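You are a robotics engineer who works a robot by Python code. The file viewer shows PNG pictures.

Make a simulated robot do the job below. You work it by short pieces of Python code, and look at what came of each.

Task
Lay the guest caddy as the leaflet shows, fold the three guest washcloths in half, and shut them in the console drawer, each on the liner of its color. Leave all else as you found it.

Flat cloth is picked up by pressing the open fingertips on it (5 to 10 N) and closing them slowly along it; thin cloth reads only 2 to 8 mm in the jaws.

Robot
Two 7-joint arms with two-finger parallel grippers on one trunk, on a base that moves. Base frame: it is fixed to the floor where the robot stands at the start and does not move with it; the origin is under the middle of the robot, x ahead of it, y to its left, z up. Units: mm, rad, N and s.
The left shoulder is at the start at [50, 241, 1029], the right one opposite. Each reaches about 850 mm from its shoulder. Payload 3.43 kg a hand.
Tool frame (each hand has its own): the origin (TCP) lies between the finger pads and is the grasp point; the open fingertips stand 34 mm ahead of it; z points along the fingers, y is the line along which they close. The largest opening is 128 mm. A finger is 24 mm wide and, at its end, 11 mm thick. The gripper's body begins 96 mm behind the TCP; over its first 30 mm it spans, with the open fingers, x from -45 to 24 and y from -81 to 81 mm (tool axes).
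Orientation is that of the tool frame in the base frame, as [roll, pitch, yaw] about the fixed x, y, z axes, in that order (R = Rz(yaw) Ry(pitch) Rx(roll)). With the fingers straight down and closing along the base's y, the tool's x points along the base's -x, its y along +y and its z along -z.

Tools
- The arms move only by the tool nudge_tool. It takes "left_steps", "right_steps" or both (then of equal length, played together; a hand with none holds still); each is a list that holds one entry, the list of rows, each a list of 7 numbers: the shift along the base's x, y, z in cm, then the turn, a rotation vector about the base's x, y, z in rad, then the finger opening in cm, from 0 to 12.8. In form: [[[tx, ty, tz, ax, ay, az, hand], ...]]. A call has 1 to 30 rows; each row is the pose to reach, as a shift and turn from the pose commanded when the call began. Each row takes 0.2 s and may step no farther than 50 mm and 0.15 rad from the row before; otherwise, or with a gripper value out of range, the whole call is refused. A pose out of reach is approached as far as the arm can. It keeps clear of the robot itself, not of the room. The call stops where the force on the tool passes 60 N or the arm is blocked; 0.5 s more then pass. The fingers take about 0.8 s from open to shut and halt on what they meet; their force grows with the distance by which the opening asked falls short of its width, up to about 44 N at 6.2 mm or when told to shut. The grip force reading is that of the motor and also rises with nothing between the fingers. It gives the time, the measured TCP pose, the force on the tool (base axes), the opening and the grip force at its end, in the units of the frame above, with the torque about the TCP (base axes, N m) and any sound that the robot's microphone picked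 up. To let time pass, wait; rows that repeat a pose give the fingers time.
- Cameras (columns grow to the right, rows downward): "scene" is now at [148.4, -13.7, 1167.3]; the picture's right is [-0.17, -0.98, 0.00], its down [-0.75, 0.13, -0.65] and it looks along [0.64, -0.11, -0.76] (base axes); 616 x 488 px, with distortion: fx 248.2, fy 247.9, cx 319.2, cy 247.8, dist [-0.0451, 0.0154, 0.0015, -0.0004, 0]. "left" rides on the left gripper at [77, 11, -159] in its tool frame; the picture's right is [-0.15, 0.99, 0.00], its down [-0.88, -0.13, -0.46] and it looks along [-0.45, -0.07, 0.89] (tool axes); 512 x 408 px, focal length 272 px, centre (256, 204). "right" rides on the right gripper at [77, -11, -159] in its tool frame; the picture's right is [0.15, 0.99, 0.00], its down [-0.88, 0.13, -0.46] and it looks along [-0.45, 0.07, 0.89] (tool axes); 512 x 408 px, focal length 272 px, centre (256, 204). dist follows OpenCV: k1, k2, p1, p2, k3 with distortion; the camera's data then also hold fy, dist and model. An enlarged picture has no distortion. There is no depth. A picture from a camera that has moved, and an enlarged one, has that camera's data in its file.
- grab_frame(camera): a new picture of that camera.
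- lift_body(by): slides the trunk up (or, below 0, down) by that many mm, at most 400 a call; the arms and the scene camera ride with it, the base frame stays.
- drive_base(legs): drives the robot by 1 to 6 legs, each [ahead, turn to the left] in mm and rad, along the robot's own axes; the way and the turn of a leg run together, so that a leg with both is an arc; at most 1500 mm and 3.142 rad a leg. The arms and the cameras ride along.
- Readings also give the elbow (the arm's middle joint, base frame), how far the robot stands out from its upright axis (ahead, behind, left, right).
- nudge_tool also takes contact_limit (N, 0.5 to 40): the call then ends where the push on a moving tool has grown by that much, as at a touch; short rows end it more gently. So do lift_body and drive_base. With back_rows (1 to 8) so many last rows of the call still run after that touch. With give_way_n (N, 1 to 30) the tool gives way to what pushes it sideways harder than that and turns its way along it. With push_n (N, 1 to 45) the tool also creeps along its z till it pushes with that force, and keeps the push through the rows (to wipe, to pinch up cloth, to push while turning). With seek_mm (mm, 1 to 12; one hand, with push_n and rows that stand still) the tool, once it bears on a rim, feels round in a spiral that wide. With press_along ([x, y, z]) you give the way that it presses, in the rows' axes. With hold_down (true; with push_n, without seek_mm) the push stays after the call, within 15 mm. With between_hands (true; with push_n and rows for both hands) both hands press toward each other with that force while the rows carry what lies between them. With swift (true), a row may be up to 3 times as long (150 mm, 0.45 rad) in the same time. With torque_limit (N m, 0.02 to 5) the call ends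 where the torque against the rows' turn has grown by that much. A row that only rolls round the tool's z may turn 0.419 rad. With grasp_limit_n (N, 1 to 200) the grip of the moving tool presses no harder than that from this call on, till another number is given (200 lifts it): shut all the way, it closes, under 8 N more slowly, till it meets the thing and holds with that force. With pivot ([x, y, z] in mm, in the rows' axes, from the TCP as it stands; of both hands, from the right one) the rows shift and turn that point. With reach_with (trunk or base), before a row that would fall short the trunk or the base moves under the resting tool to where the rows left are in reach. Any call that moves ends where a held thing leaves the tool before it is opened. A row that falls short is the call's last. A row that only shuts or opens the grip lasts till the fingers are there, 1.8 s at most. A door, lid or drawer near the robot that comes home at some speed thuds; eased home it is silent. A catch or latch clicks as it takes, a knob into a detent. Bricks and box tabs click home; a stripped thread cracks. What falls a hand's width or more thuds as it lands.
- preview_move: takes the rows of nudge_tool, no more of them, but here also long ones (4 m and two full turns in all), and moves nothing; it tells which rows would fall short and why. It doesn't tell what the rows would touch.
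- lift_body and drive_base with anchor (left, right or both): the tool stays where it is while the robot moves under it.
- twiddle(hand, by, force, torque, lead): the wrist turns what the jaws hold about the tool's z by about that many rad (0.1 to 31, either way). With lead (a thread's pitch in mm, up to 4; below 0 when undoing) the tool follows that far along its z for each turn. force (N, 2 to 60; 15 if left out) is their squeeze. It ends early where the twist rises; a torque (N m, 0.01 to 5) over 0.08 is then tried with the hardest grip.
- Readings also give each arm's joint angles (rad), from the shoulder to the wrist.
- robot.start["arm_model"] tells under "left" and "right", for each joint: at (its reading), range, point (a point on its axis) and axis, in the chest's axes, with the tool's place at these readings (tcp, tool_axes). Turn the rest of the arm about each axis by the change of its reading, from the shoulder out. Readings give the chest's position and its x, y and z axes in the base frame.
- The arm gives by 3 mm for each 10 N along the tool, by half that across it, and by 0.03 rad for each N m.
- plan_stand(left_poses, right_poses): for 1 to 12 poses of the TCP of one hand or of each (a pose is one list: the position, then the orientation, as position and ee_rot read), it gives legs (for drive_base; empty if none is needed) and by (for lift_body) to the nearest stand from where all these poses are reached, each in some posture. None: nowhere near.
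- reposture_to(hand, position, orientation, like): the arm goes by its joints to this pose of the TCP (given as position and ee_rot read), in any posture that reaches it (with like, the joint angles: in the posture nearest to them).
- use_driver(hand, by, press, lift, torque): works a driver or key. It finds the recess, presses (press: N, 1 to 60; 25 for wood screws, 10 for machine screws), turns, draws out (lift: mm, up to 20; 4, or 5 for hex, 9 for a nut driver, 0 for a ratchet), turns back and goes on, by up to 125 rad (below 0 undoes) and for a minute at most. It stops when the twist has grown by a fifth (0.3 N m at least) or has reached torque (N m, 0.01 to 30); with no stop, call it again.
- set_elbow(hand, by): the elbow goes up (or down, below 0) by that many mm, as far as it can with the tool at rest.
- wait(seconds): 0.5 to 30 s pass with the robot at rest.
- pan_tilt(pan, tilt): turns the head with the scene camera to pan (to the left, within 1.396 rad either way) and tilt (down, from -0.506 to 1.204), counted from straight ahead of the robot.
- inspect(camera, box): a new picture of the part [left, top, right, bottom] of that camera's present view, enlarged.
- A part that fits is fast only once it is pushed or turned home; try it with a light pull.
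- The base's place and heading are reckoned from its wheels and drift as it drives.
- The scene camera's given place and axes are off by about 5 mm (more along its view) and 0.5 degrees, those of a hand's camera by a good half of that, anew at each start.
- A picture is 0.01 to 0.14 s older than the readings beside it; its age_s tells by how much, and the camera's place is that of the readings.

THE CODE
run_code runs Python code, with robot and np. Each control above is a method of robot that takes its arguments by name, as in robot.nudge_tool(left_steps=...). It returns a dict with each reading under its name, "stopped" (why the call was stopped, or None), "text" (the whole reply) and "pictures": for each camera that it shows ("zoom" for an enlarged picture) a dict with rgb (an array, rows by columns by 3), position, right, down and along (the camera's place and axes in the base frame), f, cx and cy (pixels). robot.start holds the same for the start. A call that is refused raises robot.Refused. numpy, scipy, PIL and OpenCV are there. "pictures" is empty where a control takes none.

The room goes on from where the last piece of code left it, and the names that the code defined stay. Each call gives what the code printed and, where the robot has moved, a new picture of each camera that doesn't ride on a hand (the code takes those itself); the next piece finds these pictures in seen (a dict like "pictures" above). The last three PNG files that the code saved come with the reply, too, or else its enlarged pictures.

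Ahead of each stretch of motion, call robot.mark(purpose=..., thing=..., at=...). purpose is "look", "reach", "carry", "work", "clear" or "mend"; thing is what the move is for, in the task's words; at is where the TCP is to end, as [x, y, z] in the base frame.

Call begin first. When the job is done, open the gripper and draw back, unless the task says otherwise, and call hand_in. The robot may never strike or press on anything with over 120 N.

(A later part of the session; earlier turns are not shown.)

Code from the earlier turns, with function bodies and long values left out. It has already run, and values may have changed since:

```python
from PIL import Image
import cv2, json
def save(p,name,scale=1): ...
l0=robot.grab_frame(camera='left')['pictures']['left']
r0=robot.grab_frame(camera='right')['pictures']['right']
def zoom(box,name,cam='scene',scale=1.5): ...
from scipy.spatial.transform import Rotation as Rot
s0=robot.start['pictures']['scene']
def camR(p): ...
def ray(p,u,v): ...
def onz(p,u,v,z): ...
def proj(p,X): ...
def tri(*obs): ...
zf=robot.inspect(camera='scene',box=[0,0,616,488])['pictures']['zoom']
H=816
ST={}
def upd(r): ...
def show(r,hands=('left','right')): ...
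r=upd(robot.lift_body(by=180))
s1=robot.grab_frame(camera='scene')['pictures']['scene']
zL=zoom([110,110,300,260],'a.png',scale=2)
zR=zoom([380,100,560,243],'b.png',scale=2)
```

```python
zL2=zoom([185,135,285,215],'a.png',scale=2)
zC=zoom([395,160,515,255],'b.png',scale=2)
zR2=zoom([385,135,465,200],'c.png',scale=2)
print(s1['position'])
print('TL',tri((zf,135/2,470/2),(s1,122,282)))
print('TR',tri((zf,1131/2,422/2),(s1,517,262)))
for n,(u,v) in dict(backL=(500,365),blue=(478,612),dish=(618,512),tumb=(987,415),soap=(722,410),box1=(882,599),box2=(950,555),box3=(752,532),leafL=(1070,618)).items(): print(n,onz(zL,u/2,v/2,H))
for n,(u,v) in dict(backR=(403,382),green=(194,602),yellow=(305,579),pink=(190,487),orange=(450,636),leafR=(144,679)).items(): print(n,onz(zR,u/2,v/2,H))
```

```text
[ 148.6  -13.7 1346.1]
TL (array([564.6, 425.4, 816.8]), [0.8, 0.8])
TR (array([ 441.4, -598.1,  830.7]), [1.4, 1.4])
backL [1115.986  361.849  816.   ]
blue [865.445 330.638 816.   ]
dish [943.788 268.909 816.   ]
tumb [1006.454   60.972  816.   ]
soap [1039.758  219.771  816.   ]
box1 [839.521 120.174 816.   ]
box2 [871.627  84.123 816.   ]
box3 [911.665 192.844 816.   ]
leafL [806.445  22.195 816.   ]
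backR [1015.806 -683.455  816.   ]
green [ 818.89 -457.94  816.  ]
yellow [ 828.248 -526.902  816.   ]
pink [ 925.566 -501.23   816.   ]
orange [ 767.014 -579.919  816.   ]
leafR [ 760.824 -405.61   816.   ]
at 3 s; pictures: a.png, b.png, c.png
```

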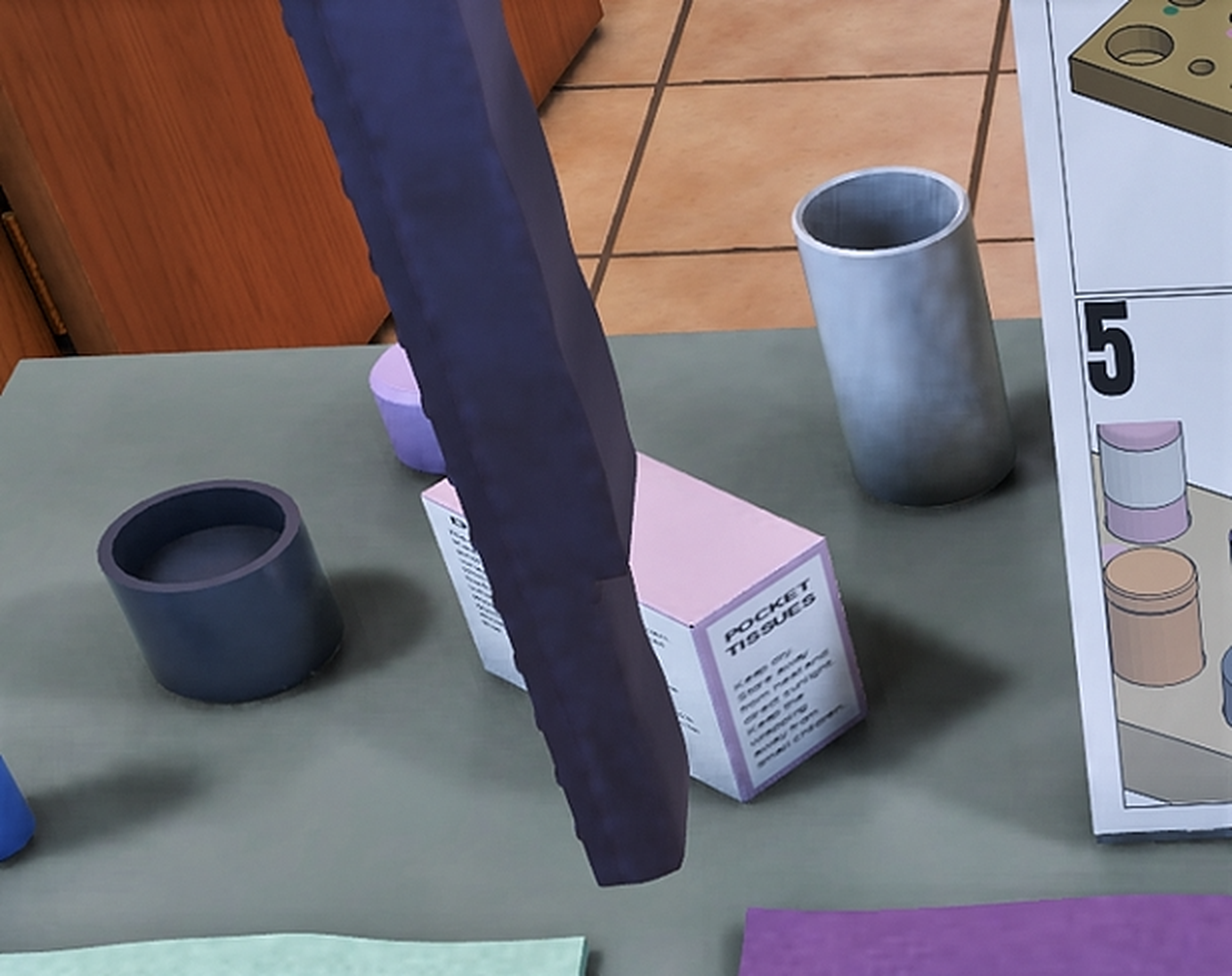

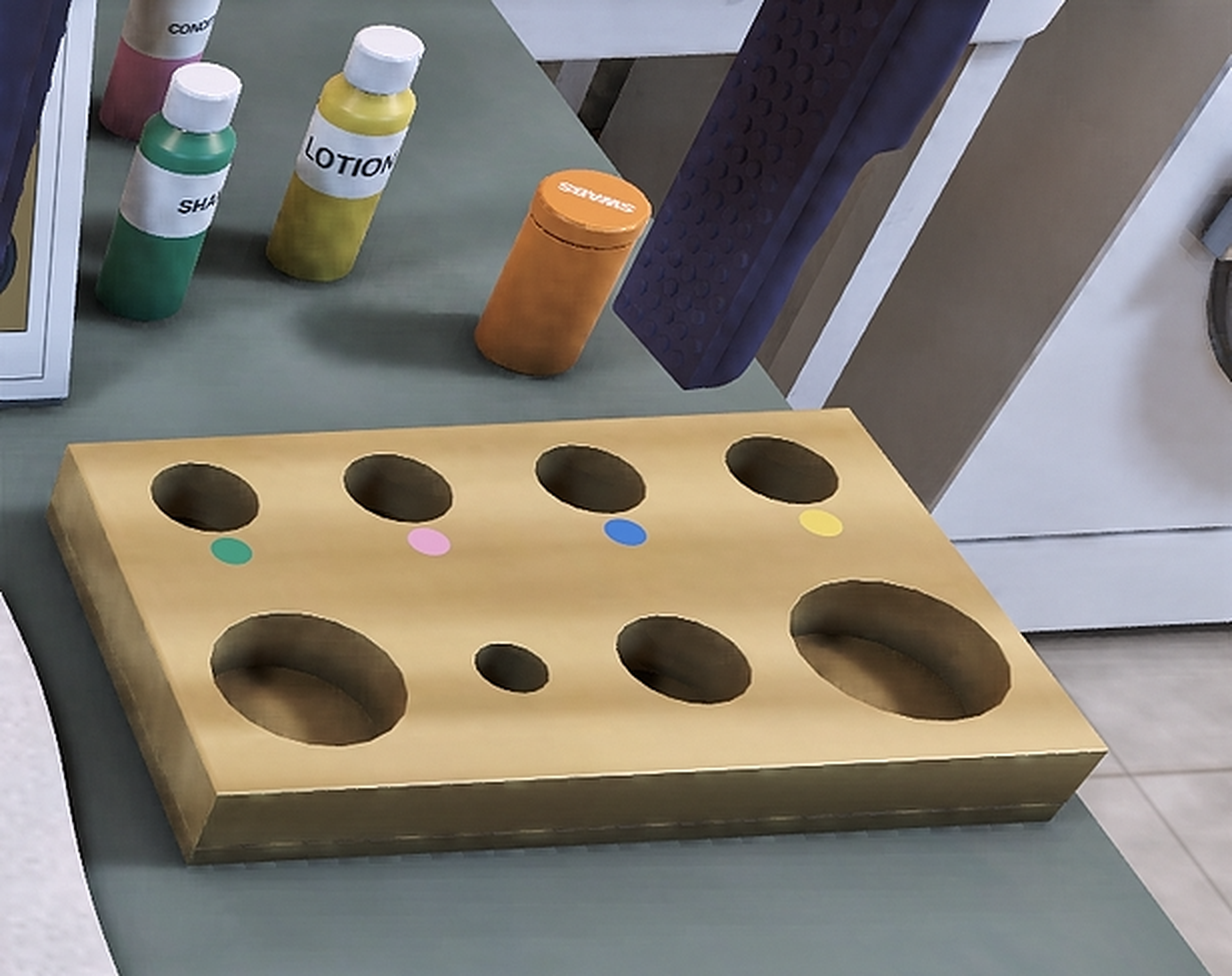

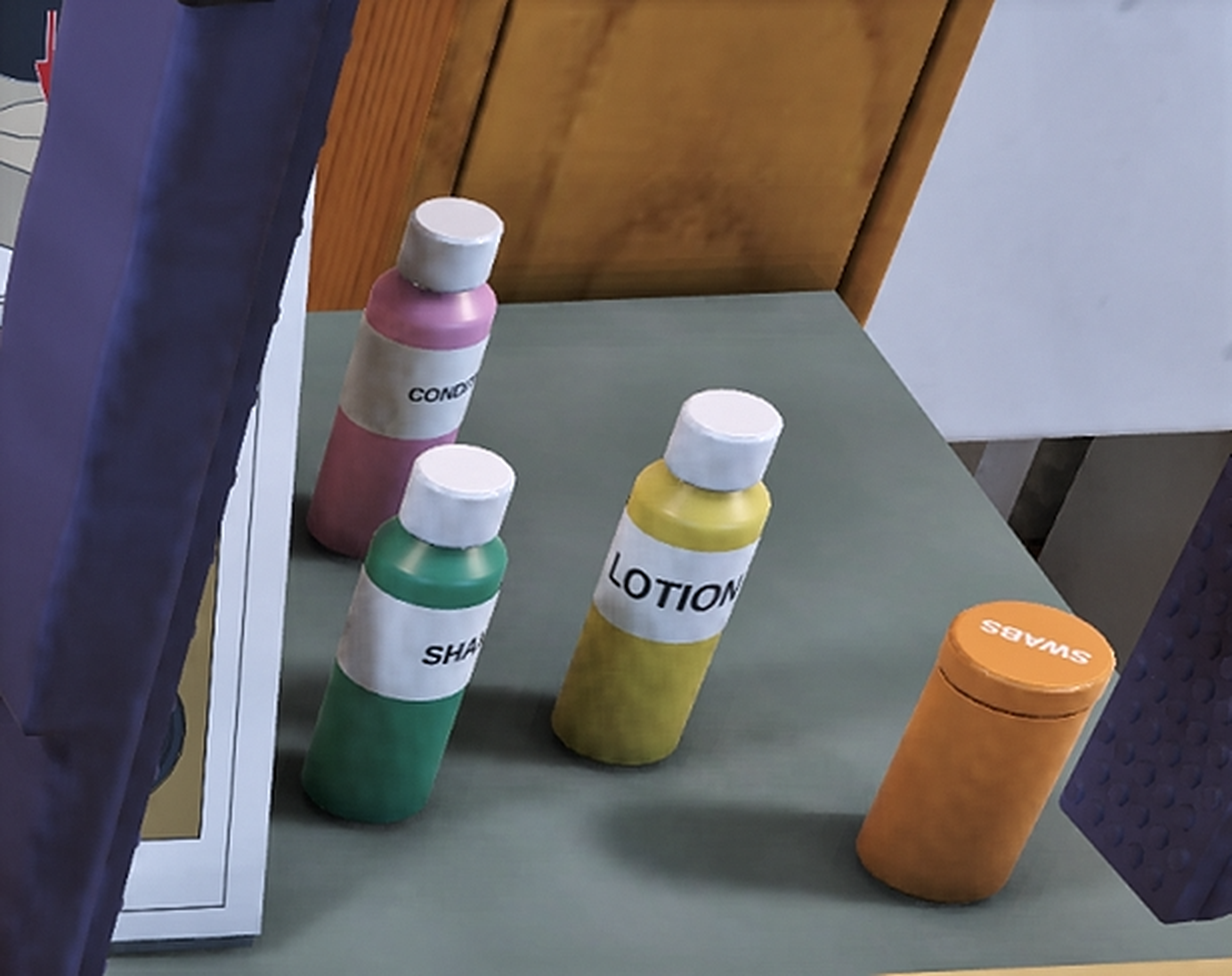

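```python
l1=robot.grab_frame(camera='left')['pictures']['left']; save(l1,'a.png',2)
r1=robot.grab_frame(camera='right')['pictures']['right']; save(r1,'b.png',2)
zf1=zoom([0,0,616,488],'c.png',scale=2)
```

```text
at 3 s; pictures: a.png, b.png, c.png
```

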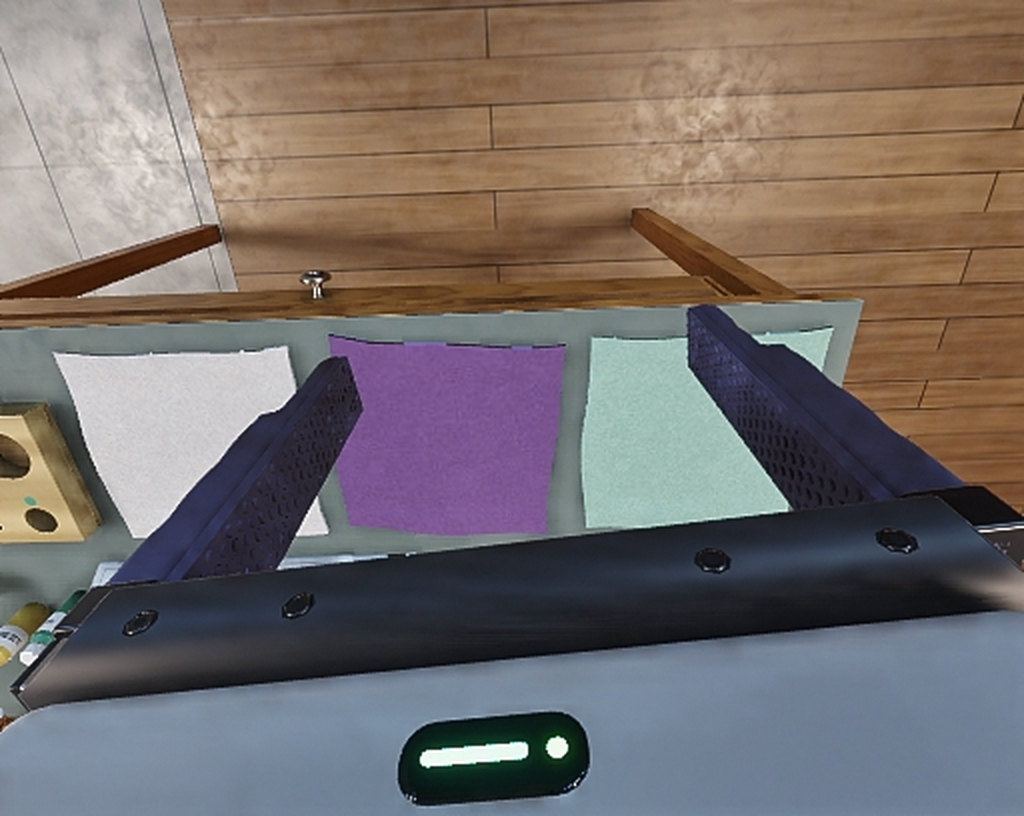

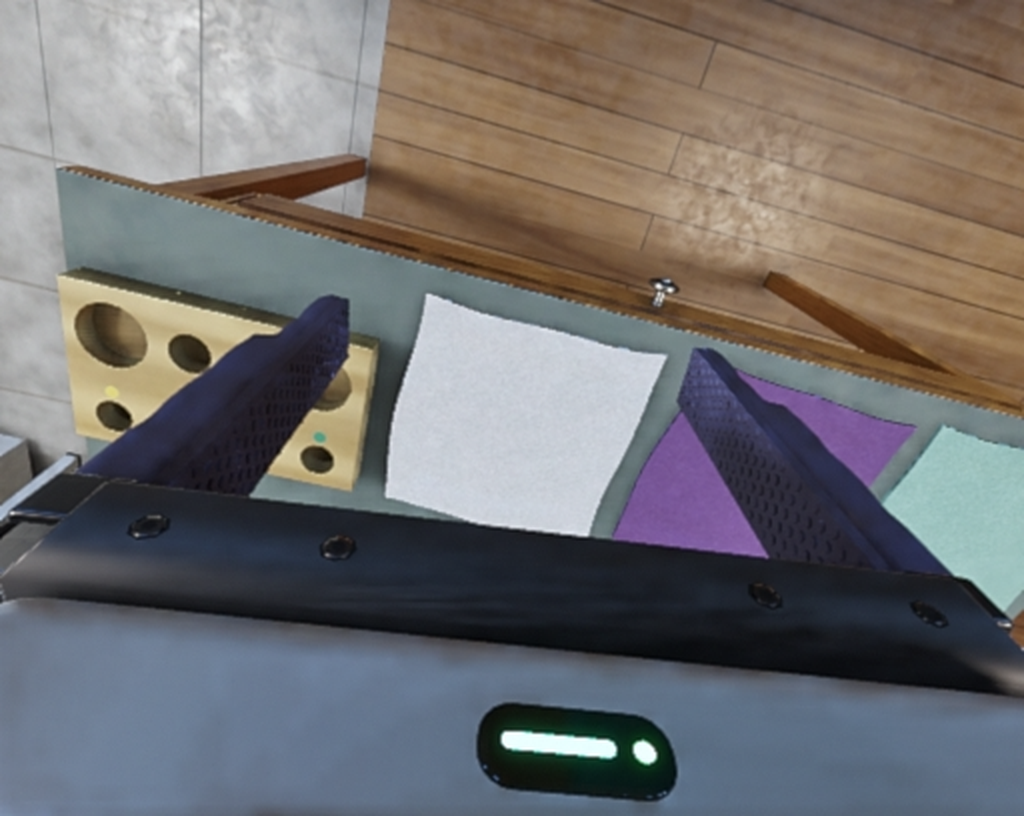

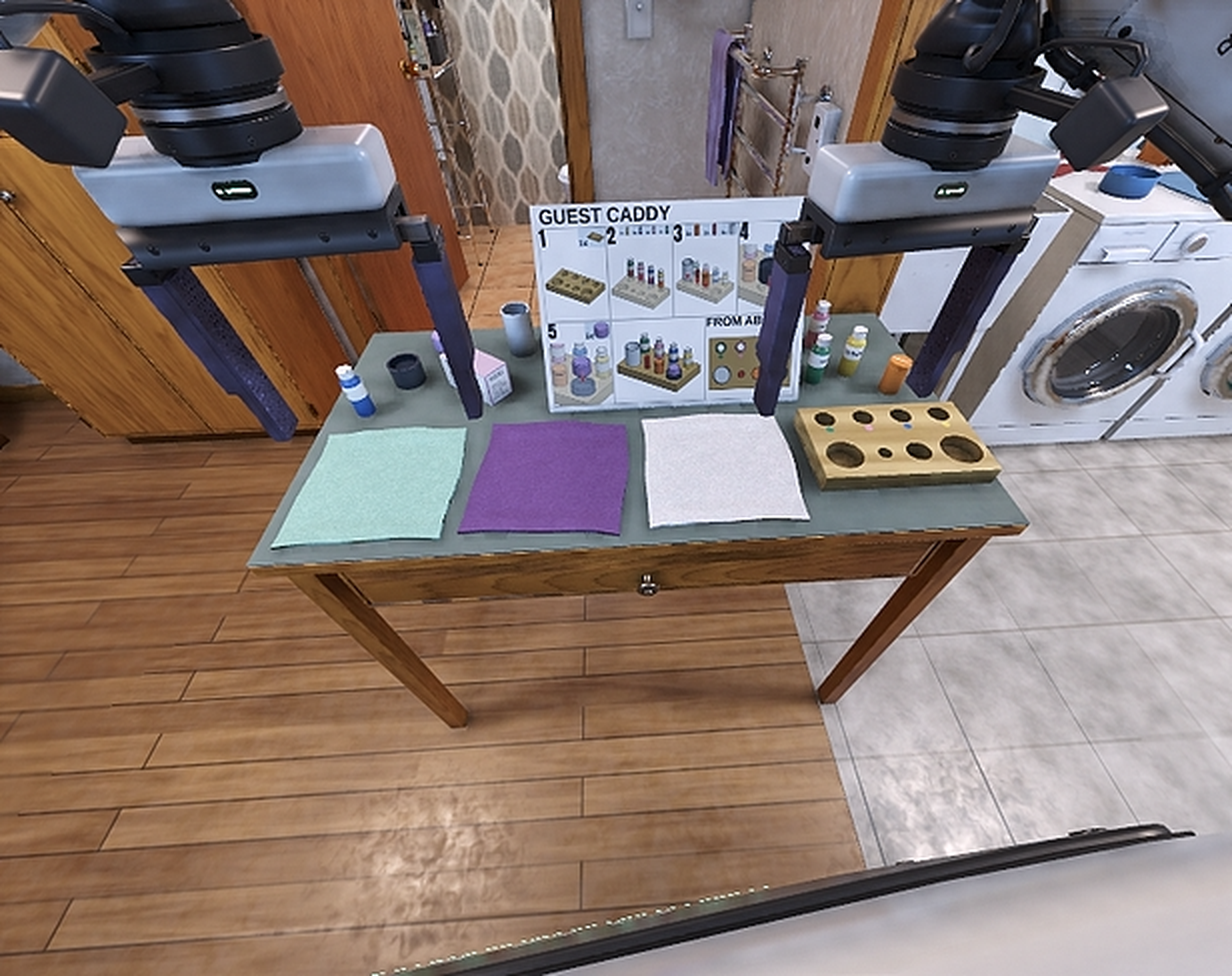

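```python
from scipy.optimize import least_squares
def adj(p,e):
    q=dict(p); R=camR(p); R2=R@Rot.from_rotvec(e[3:]).as_matrix()
    q['position']=np.array(p['position'],float)+R@e[:3]; q['right'],q['down'],q['along']=R2.T; return q
OBS=[] # (cam, pic, name, u, v, sigma)
def ob(cam,p,d,sc=2,sig=0.7):
    for n,(u,v) in d.items(): OBS.append((cam,p,n,(u+.5)/sc-.5,(v+.5)/sc-.5,sig))
ob('scene',zf,dict(TL=(135,470),TR=(1131,422),m1=(168,448),m2=(385,437),m3=(429,327),m4=(258,333),p1=(408,431),p2=(613,433),p3=(624,323),w1=(652,424),w2=(854,417),w4=(641,317),knob=(650,511),lfTL=(502,36),lfBL=(530,310),cNL=(872,367),cNR=(1094,359),cFL=(833,298),hG=(864,310),hT=(893,343),hD=(1040,339),legL=(443,704),legR=(841,679)))
ob('scene',zf1,dict(TL=(247,566),TR=(1030,524),m1=(272,546),m2=(440,537),m3=(467,427),m4=(329,433),p1=(457,531),p2=(620,534),p3=(628,424),p4=(493,423),w1=(650,526),w2=(810,519),w4=(642,418),knob=(647,587),lfTL=(529,205),lfBL=(549,413),cNL=(826,478),cNR=(1002,469),cFL=(800,407),cFR=(954,401),hG=(825,418),hT=(845,455),hD=(962,448),hY=(938,413),hO=(920,451),legL=(466,725),legR=(820,703)))
ob('left',l0,dict(p1=(590,446),m2=(627,433),m1=(990,423),w1=(183,446),knob=(238,333),legL=(651,222),legR=(175,239)))
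ob('left',l1,dict(TL=(864,299),m1=(834,327),m2=(591,337),m3=(586,527),p1=(566,345),p2=(329,335),p3=(349,526),p4=(547,533),w1=(288,346),w2=(52,351),w3=(133,538),w4=(328,534),knob=(315,276),hG=(41,520),cFL=(86,541),legL=(632,210),legR=(218,226)))
ob('right',r0,dict(w2=(381,381),cNL=(299,466),knob=(724,349),legR=(343,162),legL=(808,293)))
ob('right',r1,dict(TR=(57,168),w2=(427,293),w1=(667,354),w3=(385,496),p1=(917,427),m2=(943,425),knob=(664,286),cNR=(58,275),cFR=(77,434),cFL=(351,491),cNL=(373,350),hG=(317,459),hD=(110,334),hO=(189,353),hY=(114,415),legR=(365,157),legL=(771,272)))
def BA(OBS,prior={'scene':(5,.009),'left':(3,.005),'right':(3,.005)},verbose=True):
    names=sorted({o[2] for o in OBS if sum(q[2]==o[2] for q in OBS)>1}); O=[o for o in OBS if o[2] in names]
    X0=np.array([tri(*[(o[1],o[3],o[4]) for o in O if o[2]==n])[0] for n in names])
    cams=list(prior)
    def f(x):
        E=dict(zip(cams,x[:6*len(cams)].reshape(-1,6))); X=x[6*len(cams):].reshape(-1,3); res=[]; cache={}
        for c,p,n,u,v,s in O:
            if id(p) not in cache: cache[id(p)]=adj(p,E[c])
            res+=list((proj(cache[id(p)],X[names.index(n)])[0]-(u,v))/s)
        for c in cams: res+=list(E[c][:3]/prior[c][0])+list(E[c][3:]/prior[c][1])
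        return np.array(res)
    sol=least_squares(f,np.r_[np.zeros(6*len(cams)),X0.ravel()],loss='soft_l1',x_scale='jac',max_nfev=30)
    E=dict(zip(cams,sol.x[:6*len(cams)].reshape(-1,6))); X=dict(zip(names,sol.x[6*len(cams):].reshape(-1,3)))
    if verbose:
        print('rms',np.sqrt(np.mean(sol.fun**2)))
        for c in cams: print(c,E[c][:3],np.degrees(E[c][3:]))
        for n in names: print(n,X[n].round(1))
    return E,X
E,X=BA(OBS)
print('wheel',onz(zf,520/2,890/2,100),onz(zf,730/2,845/2,100))
```

```text
rms 0.4906148147651736
scene [0.955 0.97  4.47 ] [-0.066 -0.49   0.108]
left [-0.458  0.401 -0.703] [ 0.086 -0.337 -0.068]
right [ 0.951 -0.084 -0.475] [-0.288 -0.383 -0.123]
TL [566.1 431.4 815.1]
TR [ 451.7 -603.9  816.7]
cFL [ 704.1 -365.4  849.5]
cFR [ 676.  -614.5  849.7]
cNL [ 556.2 -349.1  844.8]
cNR [ 527.6 -599.   846.8]
hD [ 572.6 -565.9  848.8]
hG [ 672.3 -396.9  848.4]
hO [ 581.1 -503.8  846.9]
hT [ 585.9 -385.8  854.8]
hY [ 653.1 -578.5  847.1]
knob [491.3 -84.4 729.1]
legL [584.4 380.8  -5.9]
legR [ 479.  -567.7  -14.5]
lfBL [782.   27.6 831.8]
lfTL [ 945.5   11.2 1084.3]
m1 [587.1 404.  822.3]
m2 [562.7 184.9 823.5]
m3 [783.8 163.2 820.7]
m4 [801.2 381.3 825.5]
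p1 [568.1 161.8 823.9]
p2 [527.4 -51.3 822.5]
p3 [746.1 -96.4 820. ]
p4 [782.8 119.7 824.6]
w1 [532.5 -92.7 822.3]
w2 [ 505.9 -309.8  824.5]
w3 [ 724.5 -336.9  824.8]
w4 [ 750.9 -120.7  824. ]
wheel [202.135 180.994 100.   ] [ 200.408 -193.711  100.   ]
at 3 s; pictures: none, as the robot has not moved
```

```python
AM=robot.start['arm_model']
def fk(h,q,full=False):
    m=AM[h]; R=np.eye(3); t=np.zeros(3); pts=[]
    for a,p,q0,qi in zip(m['axis'],m['point'],m['at'],q):
        a=np.array(a);a=a/np.linalg.norm(a);p=np.array(p); pts.append(R@p+t)
        Ri=Rot.from_rotvec(a*(qi-q0)).as_matrix(); t=R@(p-Ri@p)+t; R=R@Ri
    P=R@np.array(m['tcp'])+t; T=R@np.array(m['tool_axes']).T
    return (P,T,pts) if full else (P,T)
def ik(h,P,T,q0,wq=0.3):
    lo,hi=np.array(AM[h]['range']).T; q0=np.clip(q0,lo+.011,hi-.011)
    def f(q):
        p,R=fk(h,q); return np.r_[p-P,300*Rot.from_matrix(R@T.T).as_rotvec(),wq*(q-q0)]
    s=least_squares(f,q0,bounds=(lo+.01,hi-.01),max_nfev=60); return s.x,np.linalg.norm(s.fun[:6])
R0=np.diag([-1.,1,-1])
def ori(yaw,tilt=0,roll=0):
    # yaw: heading of the hand (deg); tilt: fingers point ahead by that much; roll: about the heading
    return Rot.from_euler('z',yaw,degrees=True).as_matrix()@Rot.from_euler('x',roll,degrees=True).as_matrix()@Rot.from_euler('y',-tilt,degrees=True).as_matrix()@R0
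def rpy(T): return Rot.from_matrix(T).as_euler('xyz').tolist()
print(ori(0,30)[:,2])
TA=np.radians(-6.2); T0=np.array([566.,431.])
def tb(d,s,z=0): return np.array([T0[0]+d*np.cos(TA)+s*np.sin(TA),T0[1]+d*np.sin(TA)-s*np.cos(TA),z])
def bt(P): 
    v=np.array(P[:2])-T0; return np.array([v[0]*np.cos(TA)+v[1]*np.sin(TA),v[0]*np.sin(TA)-v[1]*np.cos(TA)]).round(1)
H=818
zLa,zRa,zCa,zR2a,zL2a=[adj(p,E['scene']) for p in (zL,zR,zC,zR2,zL2)]
for n,(u,v) in dict(backL=(500,365),blue=(478,612),dish=(618,512),tumb=(987,415),soap=(722,410),box1=(882,599),box2=(950,555),box3=(752,532),leafL=(1070,618)).items(): P=onz(zLa,u/2,v/2,H);print(n,P,bt(P))
for n,(u,v) in dict(backR=(403,382),green=(194,602),yellow=(305,579),pink=(190,487),orange=(450,636),leafR=(144,679)).items(): P=onz(zRa,u/2,v/2,H);print(n,P,bt(P))
for n in X: print(n,bt(X[n]),end='; ')
print()
for d in (450,600,700,800,900):
    r=robot.plan_stand(right_poses=[list(tb(d,770,900))+rpy(ori(-6,30))]); print(d,r['text'])
```

```text
[ 0.5    0.    -0.866]
backL [1111.244  366.549  818.   ] [549.    5.2]
blue [861.788 334.29  818.   ] [304.5  64.2]
dish [939.215 272.998 818.   ] [388.1 116.8]
tumb [999.698  66.505 818.   ] [470.5 315.5]
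soap [1034.115  224.425  818.   ] [487.7 154.8]
box1 [834.731 124.554 818.   ] [300.3 275.6]
box2 [866.318  88.909 818.   ] [335.5 307.7]
box3 [906.759 197.087 818.   ] [364.  195.7]
leafL [801.401  27.275 818.   ] [277.6 375.9]
backR [1002.595 -663.342  818.   ] [ 552.2 1040.8]
green [ 810.975 -444.673  818.   ] [338.1 844.1]
yellow [ 819.772 -511.885  818.   ] [354.1 910. ]
pink [ 915.503 -486.495  818.   ] [446.5 874.4]
orange [ 759.396 -563.724  818.   ] [299.7 968. ]
leafR [ 754.166 -393.778  818.   ] [276.1 799.6]
TL [ 0.  -0.4]; TR [  -1.9 1041.2]; cFL [223.3 776.8]; cFR [ 222.3 1027.5]; cNL [ 74.5 776.6]; cNR [  73.1 1028.1]; hD [114.2 990.4]; hG [195.1 811.6]; hO [115.9 927.7]; hT [108.  809.9]; hY [195.6 994.2]; knob [-18.6 520.5]; legL [23.7 47.9]; legR [  21.4 1002.2]; lfBL [258.3 377.7]; lfTL [422.6 376.3]; m1 [23.9 24.6]; m2 [ 23.3 245. ]; m3 [245.4 242.7]; m4 [239.2  24. ]; p1 [ 31.1 267.4]; p2 [ 13.7 483.7]; p3 [236.  504.9]; p4 [249.1 286.1]; w1 [ 23.3 524.2]; w2 [ 20.2 742.9]; w3 [240.5 746.3]; w4 [243.4 528.5]; 
450 legs: [[0.0, -0.244], [309.2, 0.0], [0.0, 0.244]]
by: 0.0
600 legs: [[0.0, -0.244], [309.2, 0.0], [0.0, 0.768]]
by: -100.0
700 legs: [[0.0, -0.927], [1125.0, 0.0], [0.0, 2.498]]
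by: 0.0
800 legs: [[0.0, -0.876], [1171.5, 0.0], [0.0, 2.447]]
by: 0.0
900 legs: [[0.0, -0.876], [1171.5, 0.0], [0.0, 2.447]]
by: -100.0
at 3 s; pictures: scene
```

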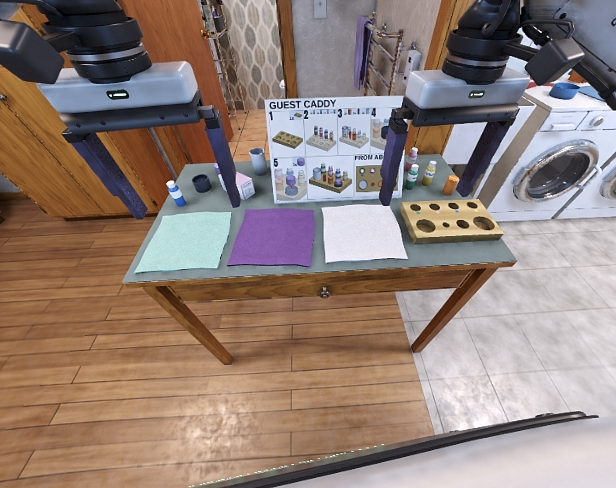

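```python
robot.mark(purpose='reach',thing='bottles for the guest caddy',at=[712,-350,1116])
r=upd(robot.drive_base(legs=[[150,-0.34],[150,0.23]])); print(r['text'])
zf2=zoom([0,0,616,488],'a.png',scale=2)
l2=robot.grab_frame(camera='left')['pictures']['left']; save(l2,'b.png',2)
r2=robot.grab_frame(camera='right')['pictures']['right']; save(r2,'c.png',2)
```

```text
time: 5.5
left_position: [761.3, 23.7, 1135.0]
left_ee_rot: [-3.141, -0.001, 3.036]
left_ft_force: [0.4, 0.2, 0.5]
left_ft_torque: [-0.01, 0.01, -0.02]
left_finger_gap: 128.2
left_gripper_force: 0.0
left_joint angles: [1.667, 0.475, -1.175, 1.569, 1.665, -2.009, 1.134]
left_elbow: [655.3, 271.8, 1240.5]
right_position: [705.4, -342.7, 1118.4]
right_ee_rot: [3.14, 0.001, 3.034]
right_ft_force: [0.1, -0.1, 1.0]
right_ft_torque: [0.0, 0.01, -0.01]
right_finger_gap: 127.9
right_gripper_force: 0.0
right_joint angles: [1.607, 0.81, -1.145, 1.745, -1.459, 2.011, -2.176]
right_elbow: [510.4, -535.4, 1224.5]
trunk travel left (down, up): [-379.0, 22.0]
robot x, y, heading: [285.9, -54.3, -0.111]
stands out: [511.0, 280.0, 437.0, 524.0]
chest position: [286.6, -55.2, 1208.7]
chest axes: [[0.9944, -0.1057, -0.0005], [0.1057, 0.9944, -0.0002], [0.0005, 0.0002, 1.0]]
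head pan, tilt: [-0.173, 0.867]
at 6 s; pictures: scene, a.png, b.png, c.png
```

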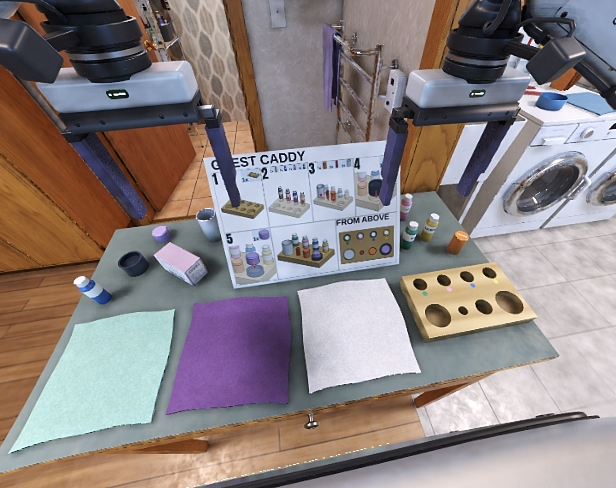

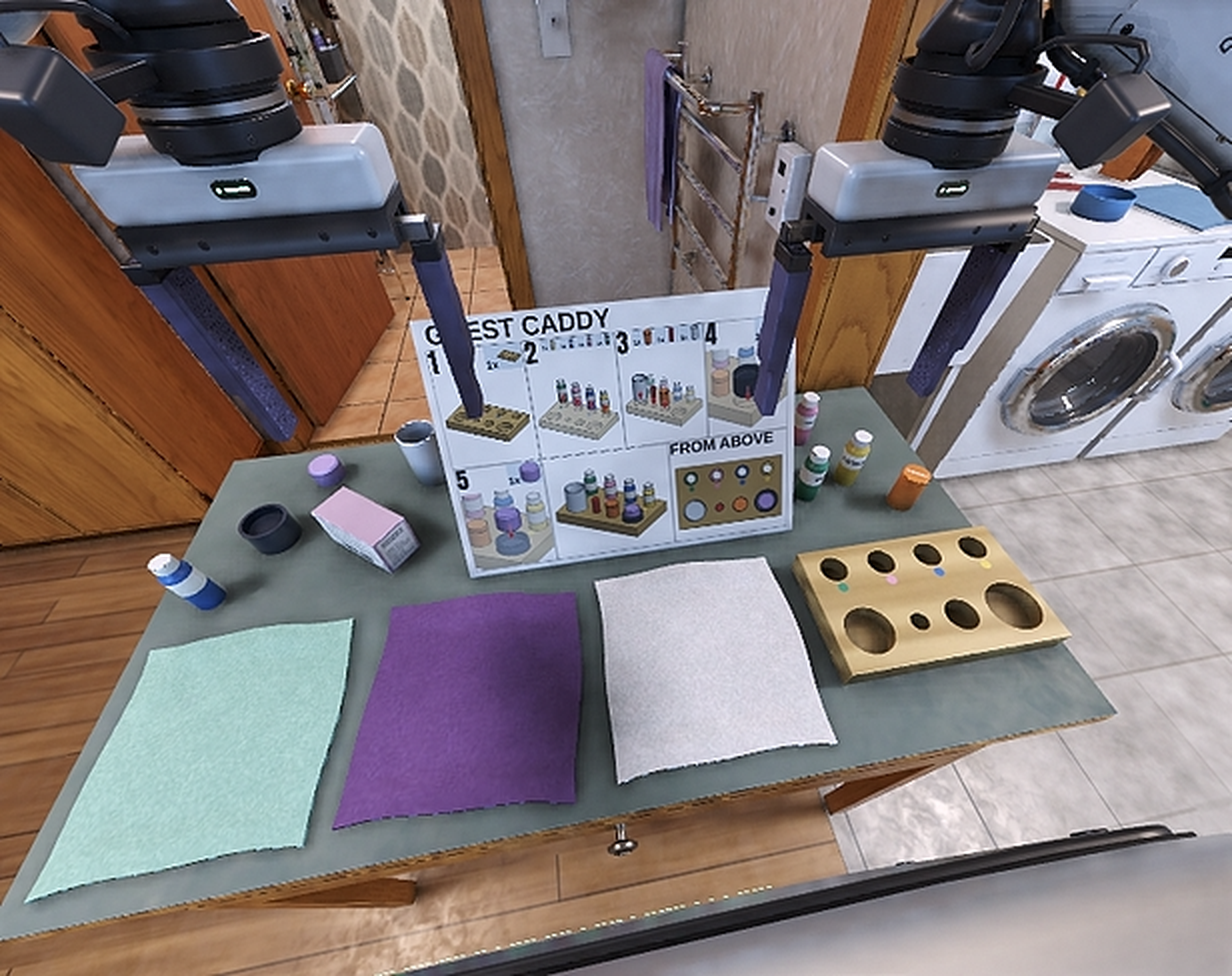

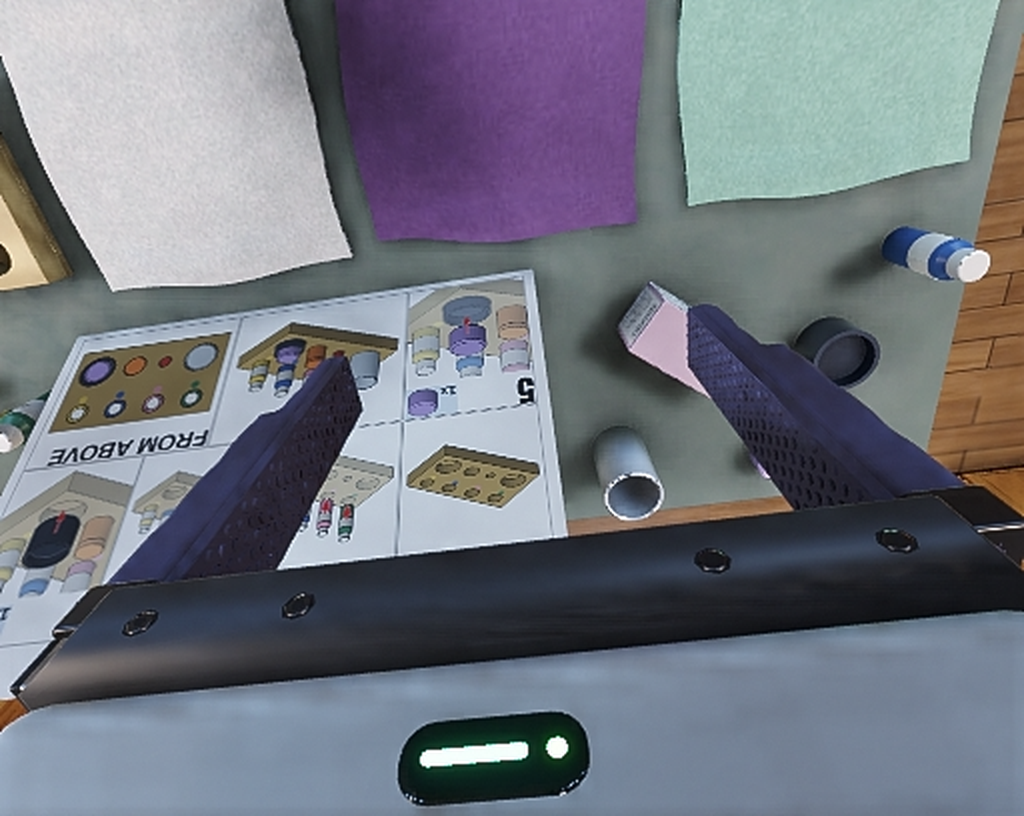

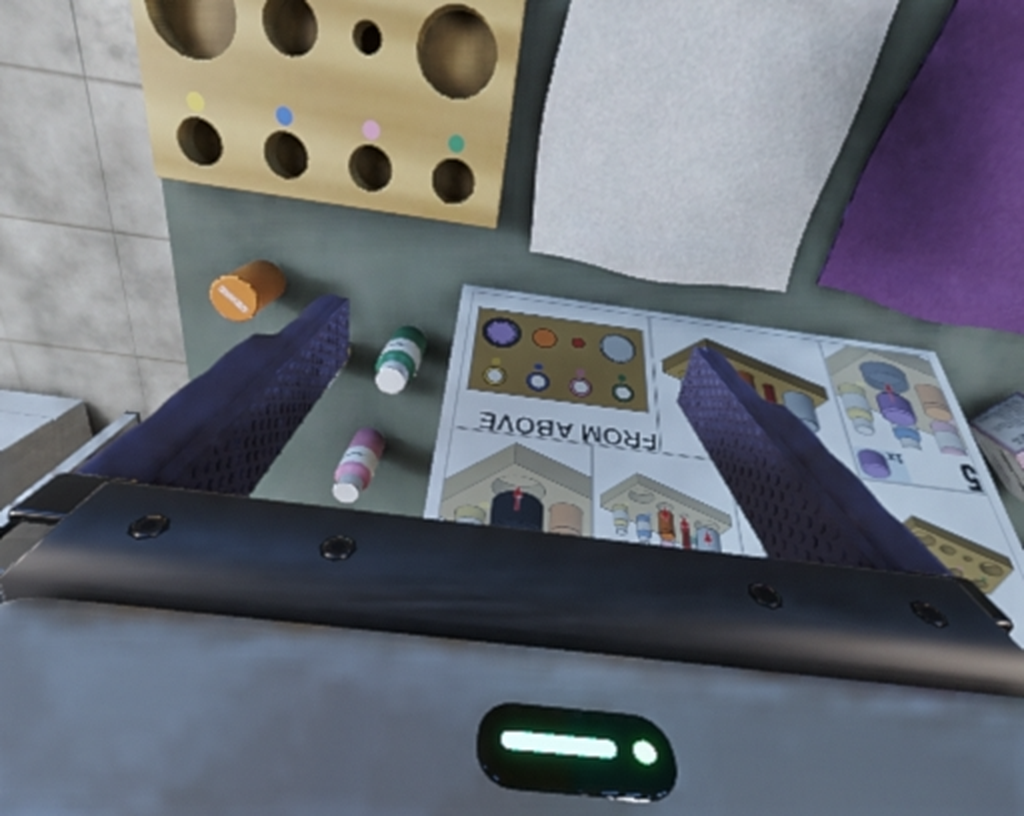

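```python
lT=zoom([270,120,500,290],'a.png',cam='left',scale=2)
zC2=zoom([390,235,545,358],'b.png',scale=2)
zR3=zoom([385,180,485,262],'c.png',scale=2)
rC=zoom([60,0,280,150],'d.png',cam='right',scale=2)
rB=zoom([90,115,250,260],'e.png',cam='right',scale=2)
zL3=zoom([65,190,245,320],'f.png',scale=2)
Image.open('b.png').save('b.png');Image.open('c.png').save('c.png');Image.open('a.png').save('a.png')
```

```text
at 6 s; pictures: b.png, c.png, a.png
```

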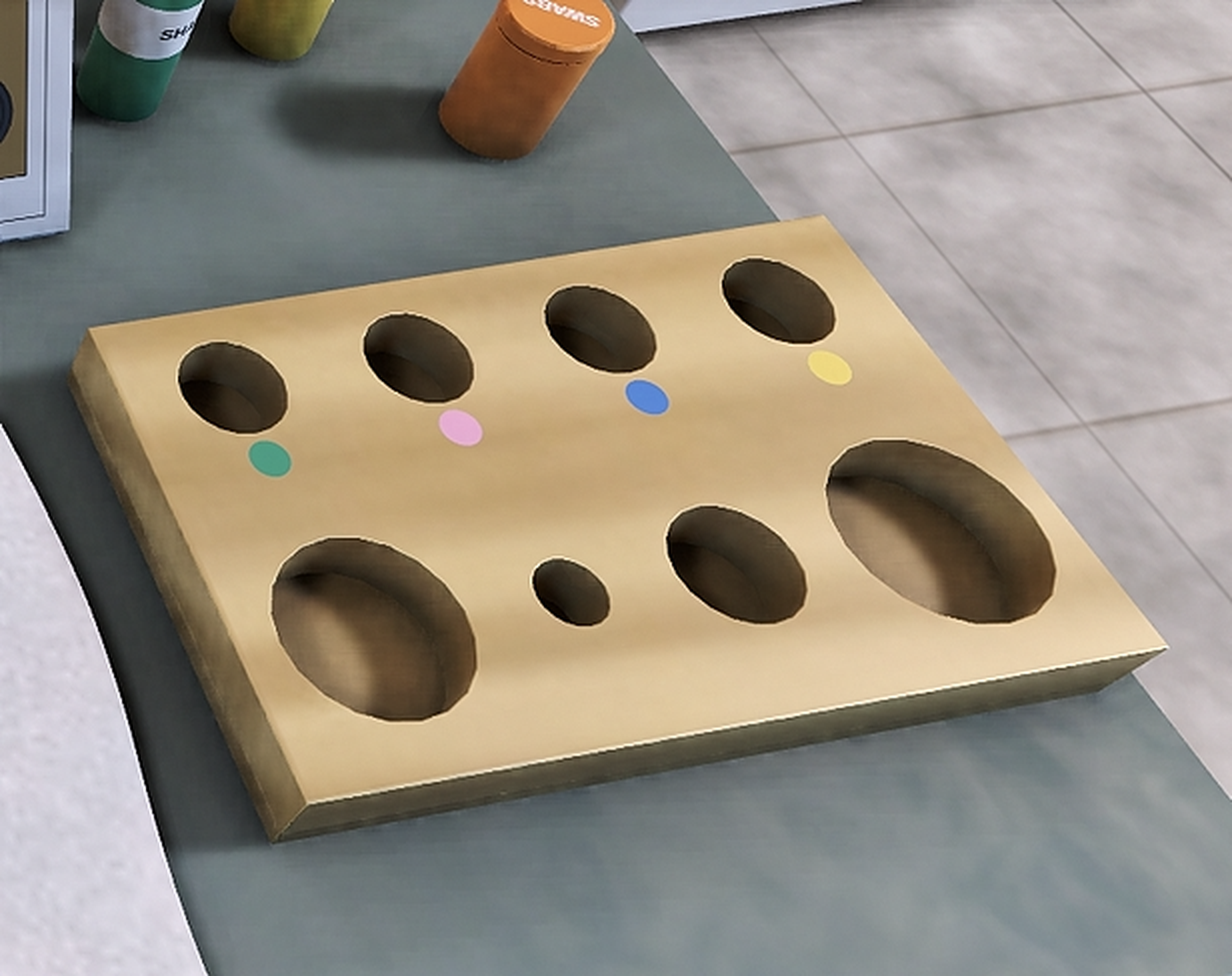

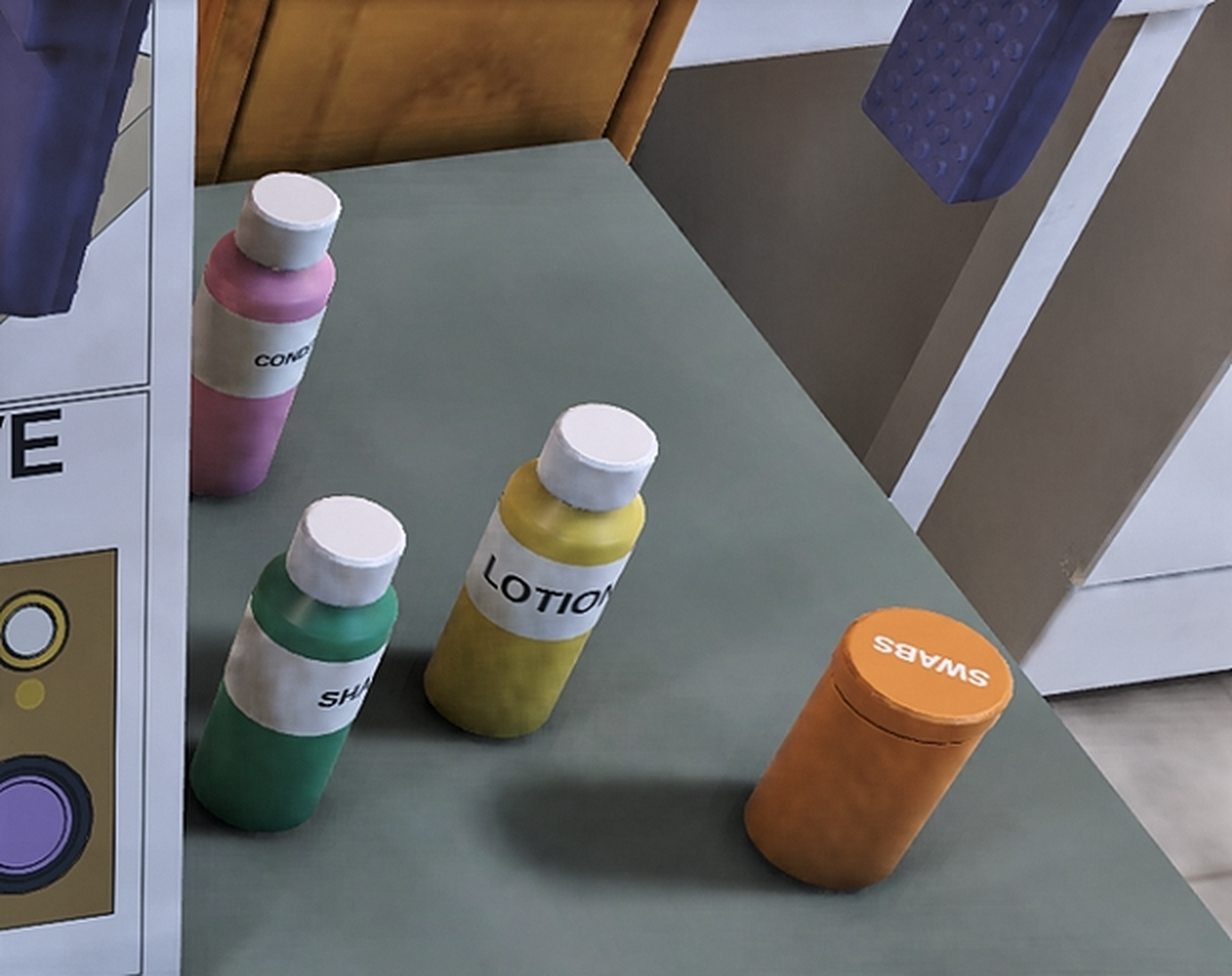

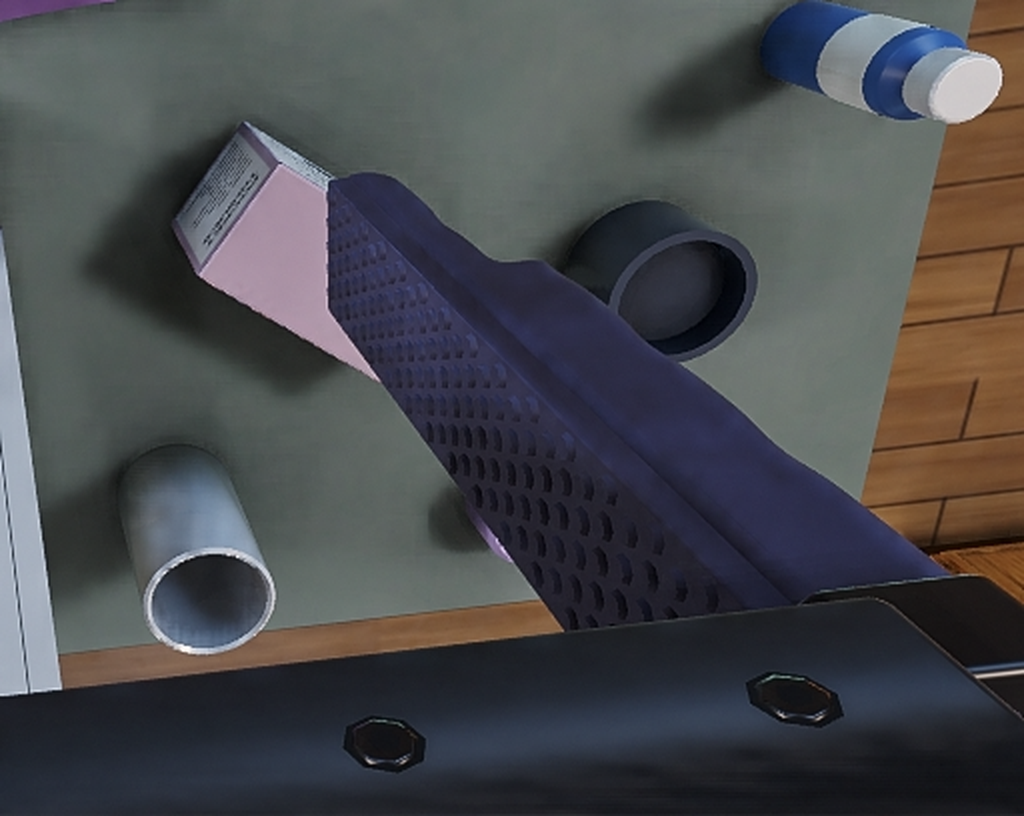

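```python
from scipy.ndimage import map_coordinates, gaussian_filter
def circ(c,z,r,a0=0,a1=360,n=48):
    a=np.radians(np.linspace(a0,a1,n,endpoint=(a1-a0)<360))
    return np.c_[c[0]+r*np.cos(a),c[1]+r*np.sin(a),np.full(n,z)], np.c_[-np.sin(a),np.cos(a),np.zeros(n)]
def camang(p,c): return np.degrees(np.arctan2(p['position'][1]-c[1],p['position'][0]-c[0]))
def sil(p,c,r,z0,z1,sides=(1,-1),n=14):
    D=np.hypot(p['position'][0]-c[0],p['position'][1]-c[1]); a=np.radians(camang(p,c)); b=np.arccos(min(r/D,1)); P=[]
    for s in sides: P.append(np.c_[np.full(n,c[0]+r*np.cos(a+s*b)),np.full(n,c[1]+r*np.sin(a+s*b)),np.linspace(z0,z1,n)])
    P=np.vstack(P); return P,np.tile([0,0,1.],(len(P),1))
def near(p,c,z,r,w=75,n=20): a=camang(p,c); return circ(c,z,r,a-w,a+w,n)
def far(p,c,z,r,w=85,n=20): a=camang(p,c)+180; return circ(c,z,r,a-w,a+w,n)
def cat(*L): return np.vstack([l[0] for l in L]),np.vstack([l[1] for l in L])
def smooth(p):
    if '_s' not in p: p['_s']=gaussian_filter(p['rgb'].astype(np.float32)**0.8,(0.9,0.9,0))
    return p['_s']
def edges(p,P,T,w):
    im=smooth(p); u=proj(p,P); t=proj(p,P+0.1*T)-u; t/=np.linalg.norm(t,axis=1)[:,None]+1e-12; nrm=np.c_[-t[:,1],t[:,0]]
    k=np.arange(-w-.5,w+.75,.25); prof=0
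    for o in(-1,0,1):
        xy=u[:,None]+k[None,:,None]*nrm[:,None]+o*t[:,None]
        prof=prof+np.stack([map_coordinates(im[...,c],[xy[...,1],xy[...,0]],order=1,mode='nearest') for c in range(3)],-1)/3
    g=np.linalg.norm(prof[:,4:]-prof[:,:-4],axis=2); kk=k[2:-2]
    i=(g*np.exp(-.5*(kk/(1.2*w))**2)).argmax(1); gm=g[np.arange(len(i)),i]
    h,wd=im.shape[:2]; ok=(u[:,0]>3)&(u[:,0]<wd-4)&(u[:,1]>3)&(u[:,1]<h-4)&(gm>1.2)
    return u+kk[i,None]*nrm,nrm,ok
def efit(pics,model,x0,free=None,ws=(10,6,4,2.5,2)):
    x=np.array(x0,float); free=list(range(len(x))) if free is None else list(free)
    for w in ws:
        M=[edges(p,*model(x,p),w) for p in pics]
        def f(y):
            xx=x.copy(); xx[free]=y
            return np.concatenate([(((proj(p,model(xx,p)[0])-e)*n).sum(1))[ok] for p,(e,n,ok) in zip(pics,M)])
        s=least_squares(f,x[free],loss='cauchy',f_scale=max(.5,w/5)); x[free]=s.x
    return x,float(np.median(abs(s.fun))),M
def draw(p,items,name,sc=2,crop=None):
    im=cv2.resize(p['rgb'],None,fx=sc,fy=sc,interpolation=cv2.INTER_CUBIC).copy()
    for P in items:
        if isinstance(P,tuple): P=P[0]
        for u,v in proj(p,P):
            if abs(u)<5000 and abs(v)<5000: cv2.circle(im,(int(round((u+.5)*sc-.5)),int(round((v+.5)*sc-.5))),1,(255,0,0),-1)
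    Image.fromarray(im).save(name)
hole=lambda x,p: circ(x[:2],x[2],x[3])
zC2a=adj(zC2,E['scene']); rCa=adj(rC,E['right'])
HP=dict(G=((233,387),16),P=((418,358),16),B=((600,329),16),Y=((778,300),16),T=((375,629),27),R=((571,592),10),O=((737,564),19),D=((941,531),30))
HS={};HR={};it=[];it2=[]
for n,((u,v),rr) in HP.items():
    c=onz(zC2a,u/2,v/2,849); x,e,_=efit([zC2a],hole,[c[0],c[1],849,rr],free=[0,1,3]); HS[n]=x; it.append(hole(x,0))
    y,e2,_=efit([rCa],hole,x,free=[0,1,3],ws=(14,10,6,4,2)); HR[n]=y; it2.append(hole(y,0)); print(n,x,round(e,2),y,round(e2,2),bt(x))
draw(zC2a,it,'a.png'); draw(rCa,it2,'b.png')
```

```text
G [ 664.735 -391.297  849.      16.024] 0.01 [ 664.73  -391.454  849.      15.739] 0.02 [187.  806.8]
P [ 658.463 -451.202  849.      15.987] 0.03 [ 658.418 -451.312  849.      15.785] 0.01 [187.2 867.1]
B [ 652.176 -511.138  849.      15.988] 0.01 [ 652.115 -511.234  849.      15.813] 0.02 [187.4 927.3]
Y [ 645.819 -571.082  849.      16.038] 0.02 [ 645.74  -571.206  849.      15.838] 0.02 [187.6 987.6]
T [ 585.541 -387.956  849.      26.962] 0.23 [ 585.395 -388.065  849.      26.777] 0.21 [107.9 812.1]
R [ 579.315 -446.865  849.      10.044] 0.01 [ 579.16  -446.997  849.       9.795] 0.04 [108.  871.3]
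O [ 574.005 -496.809  849.      18.048] 0.04 [ 573.89  -496.811  849.      17.884] 0.03 [108.2 921.5]
D [ 567.329 -559.801  849.      29.055] 0.01 [ 567.054 -559.673  849.      29.085] 0.2 [108.3 984.9]
at 6 s; pictures: a.png, b.png
```

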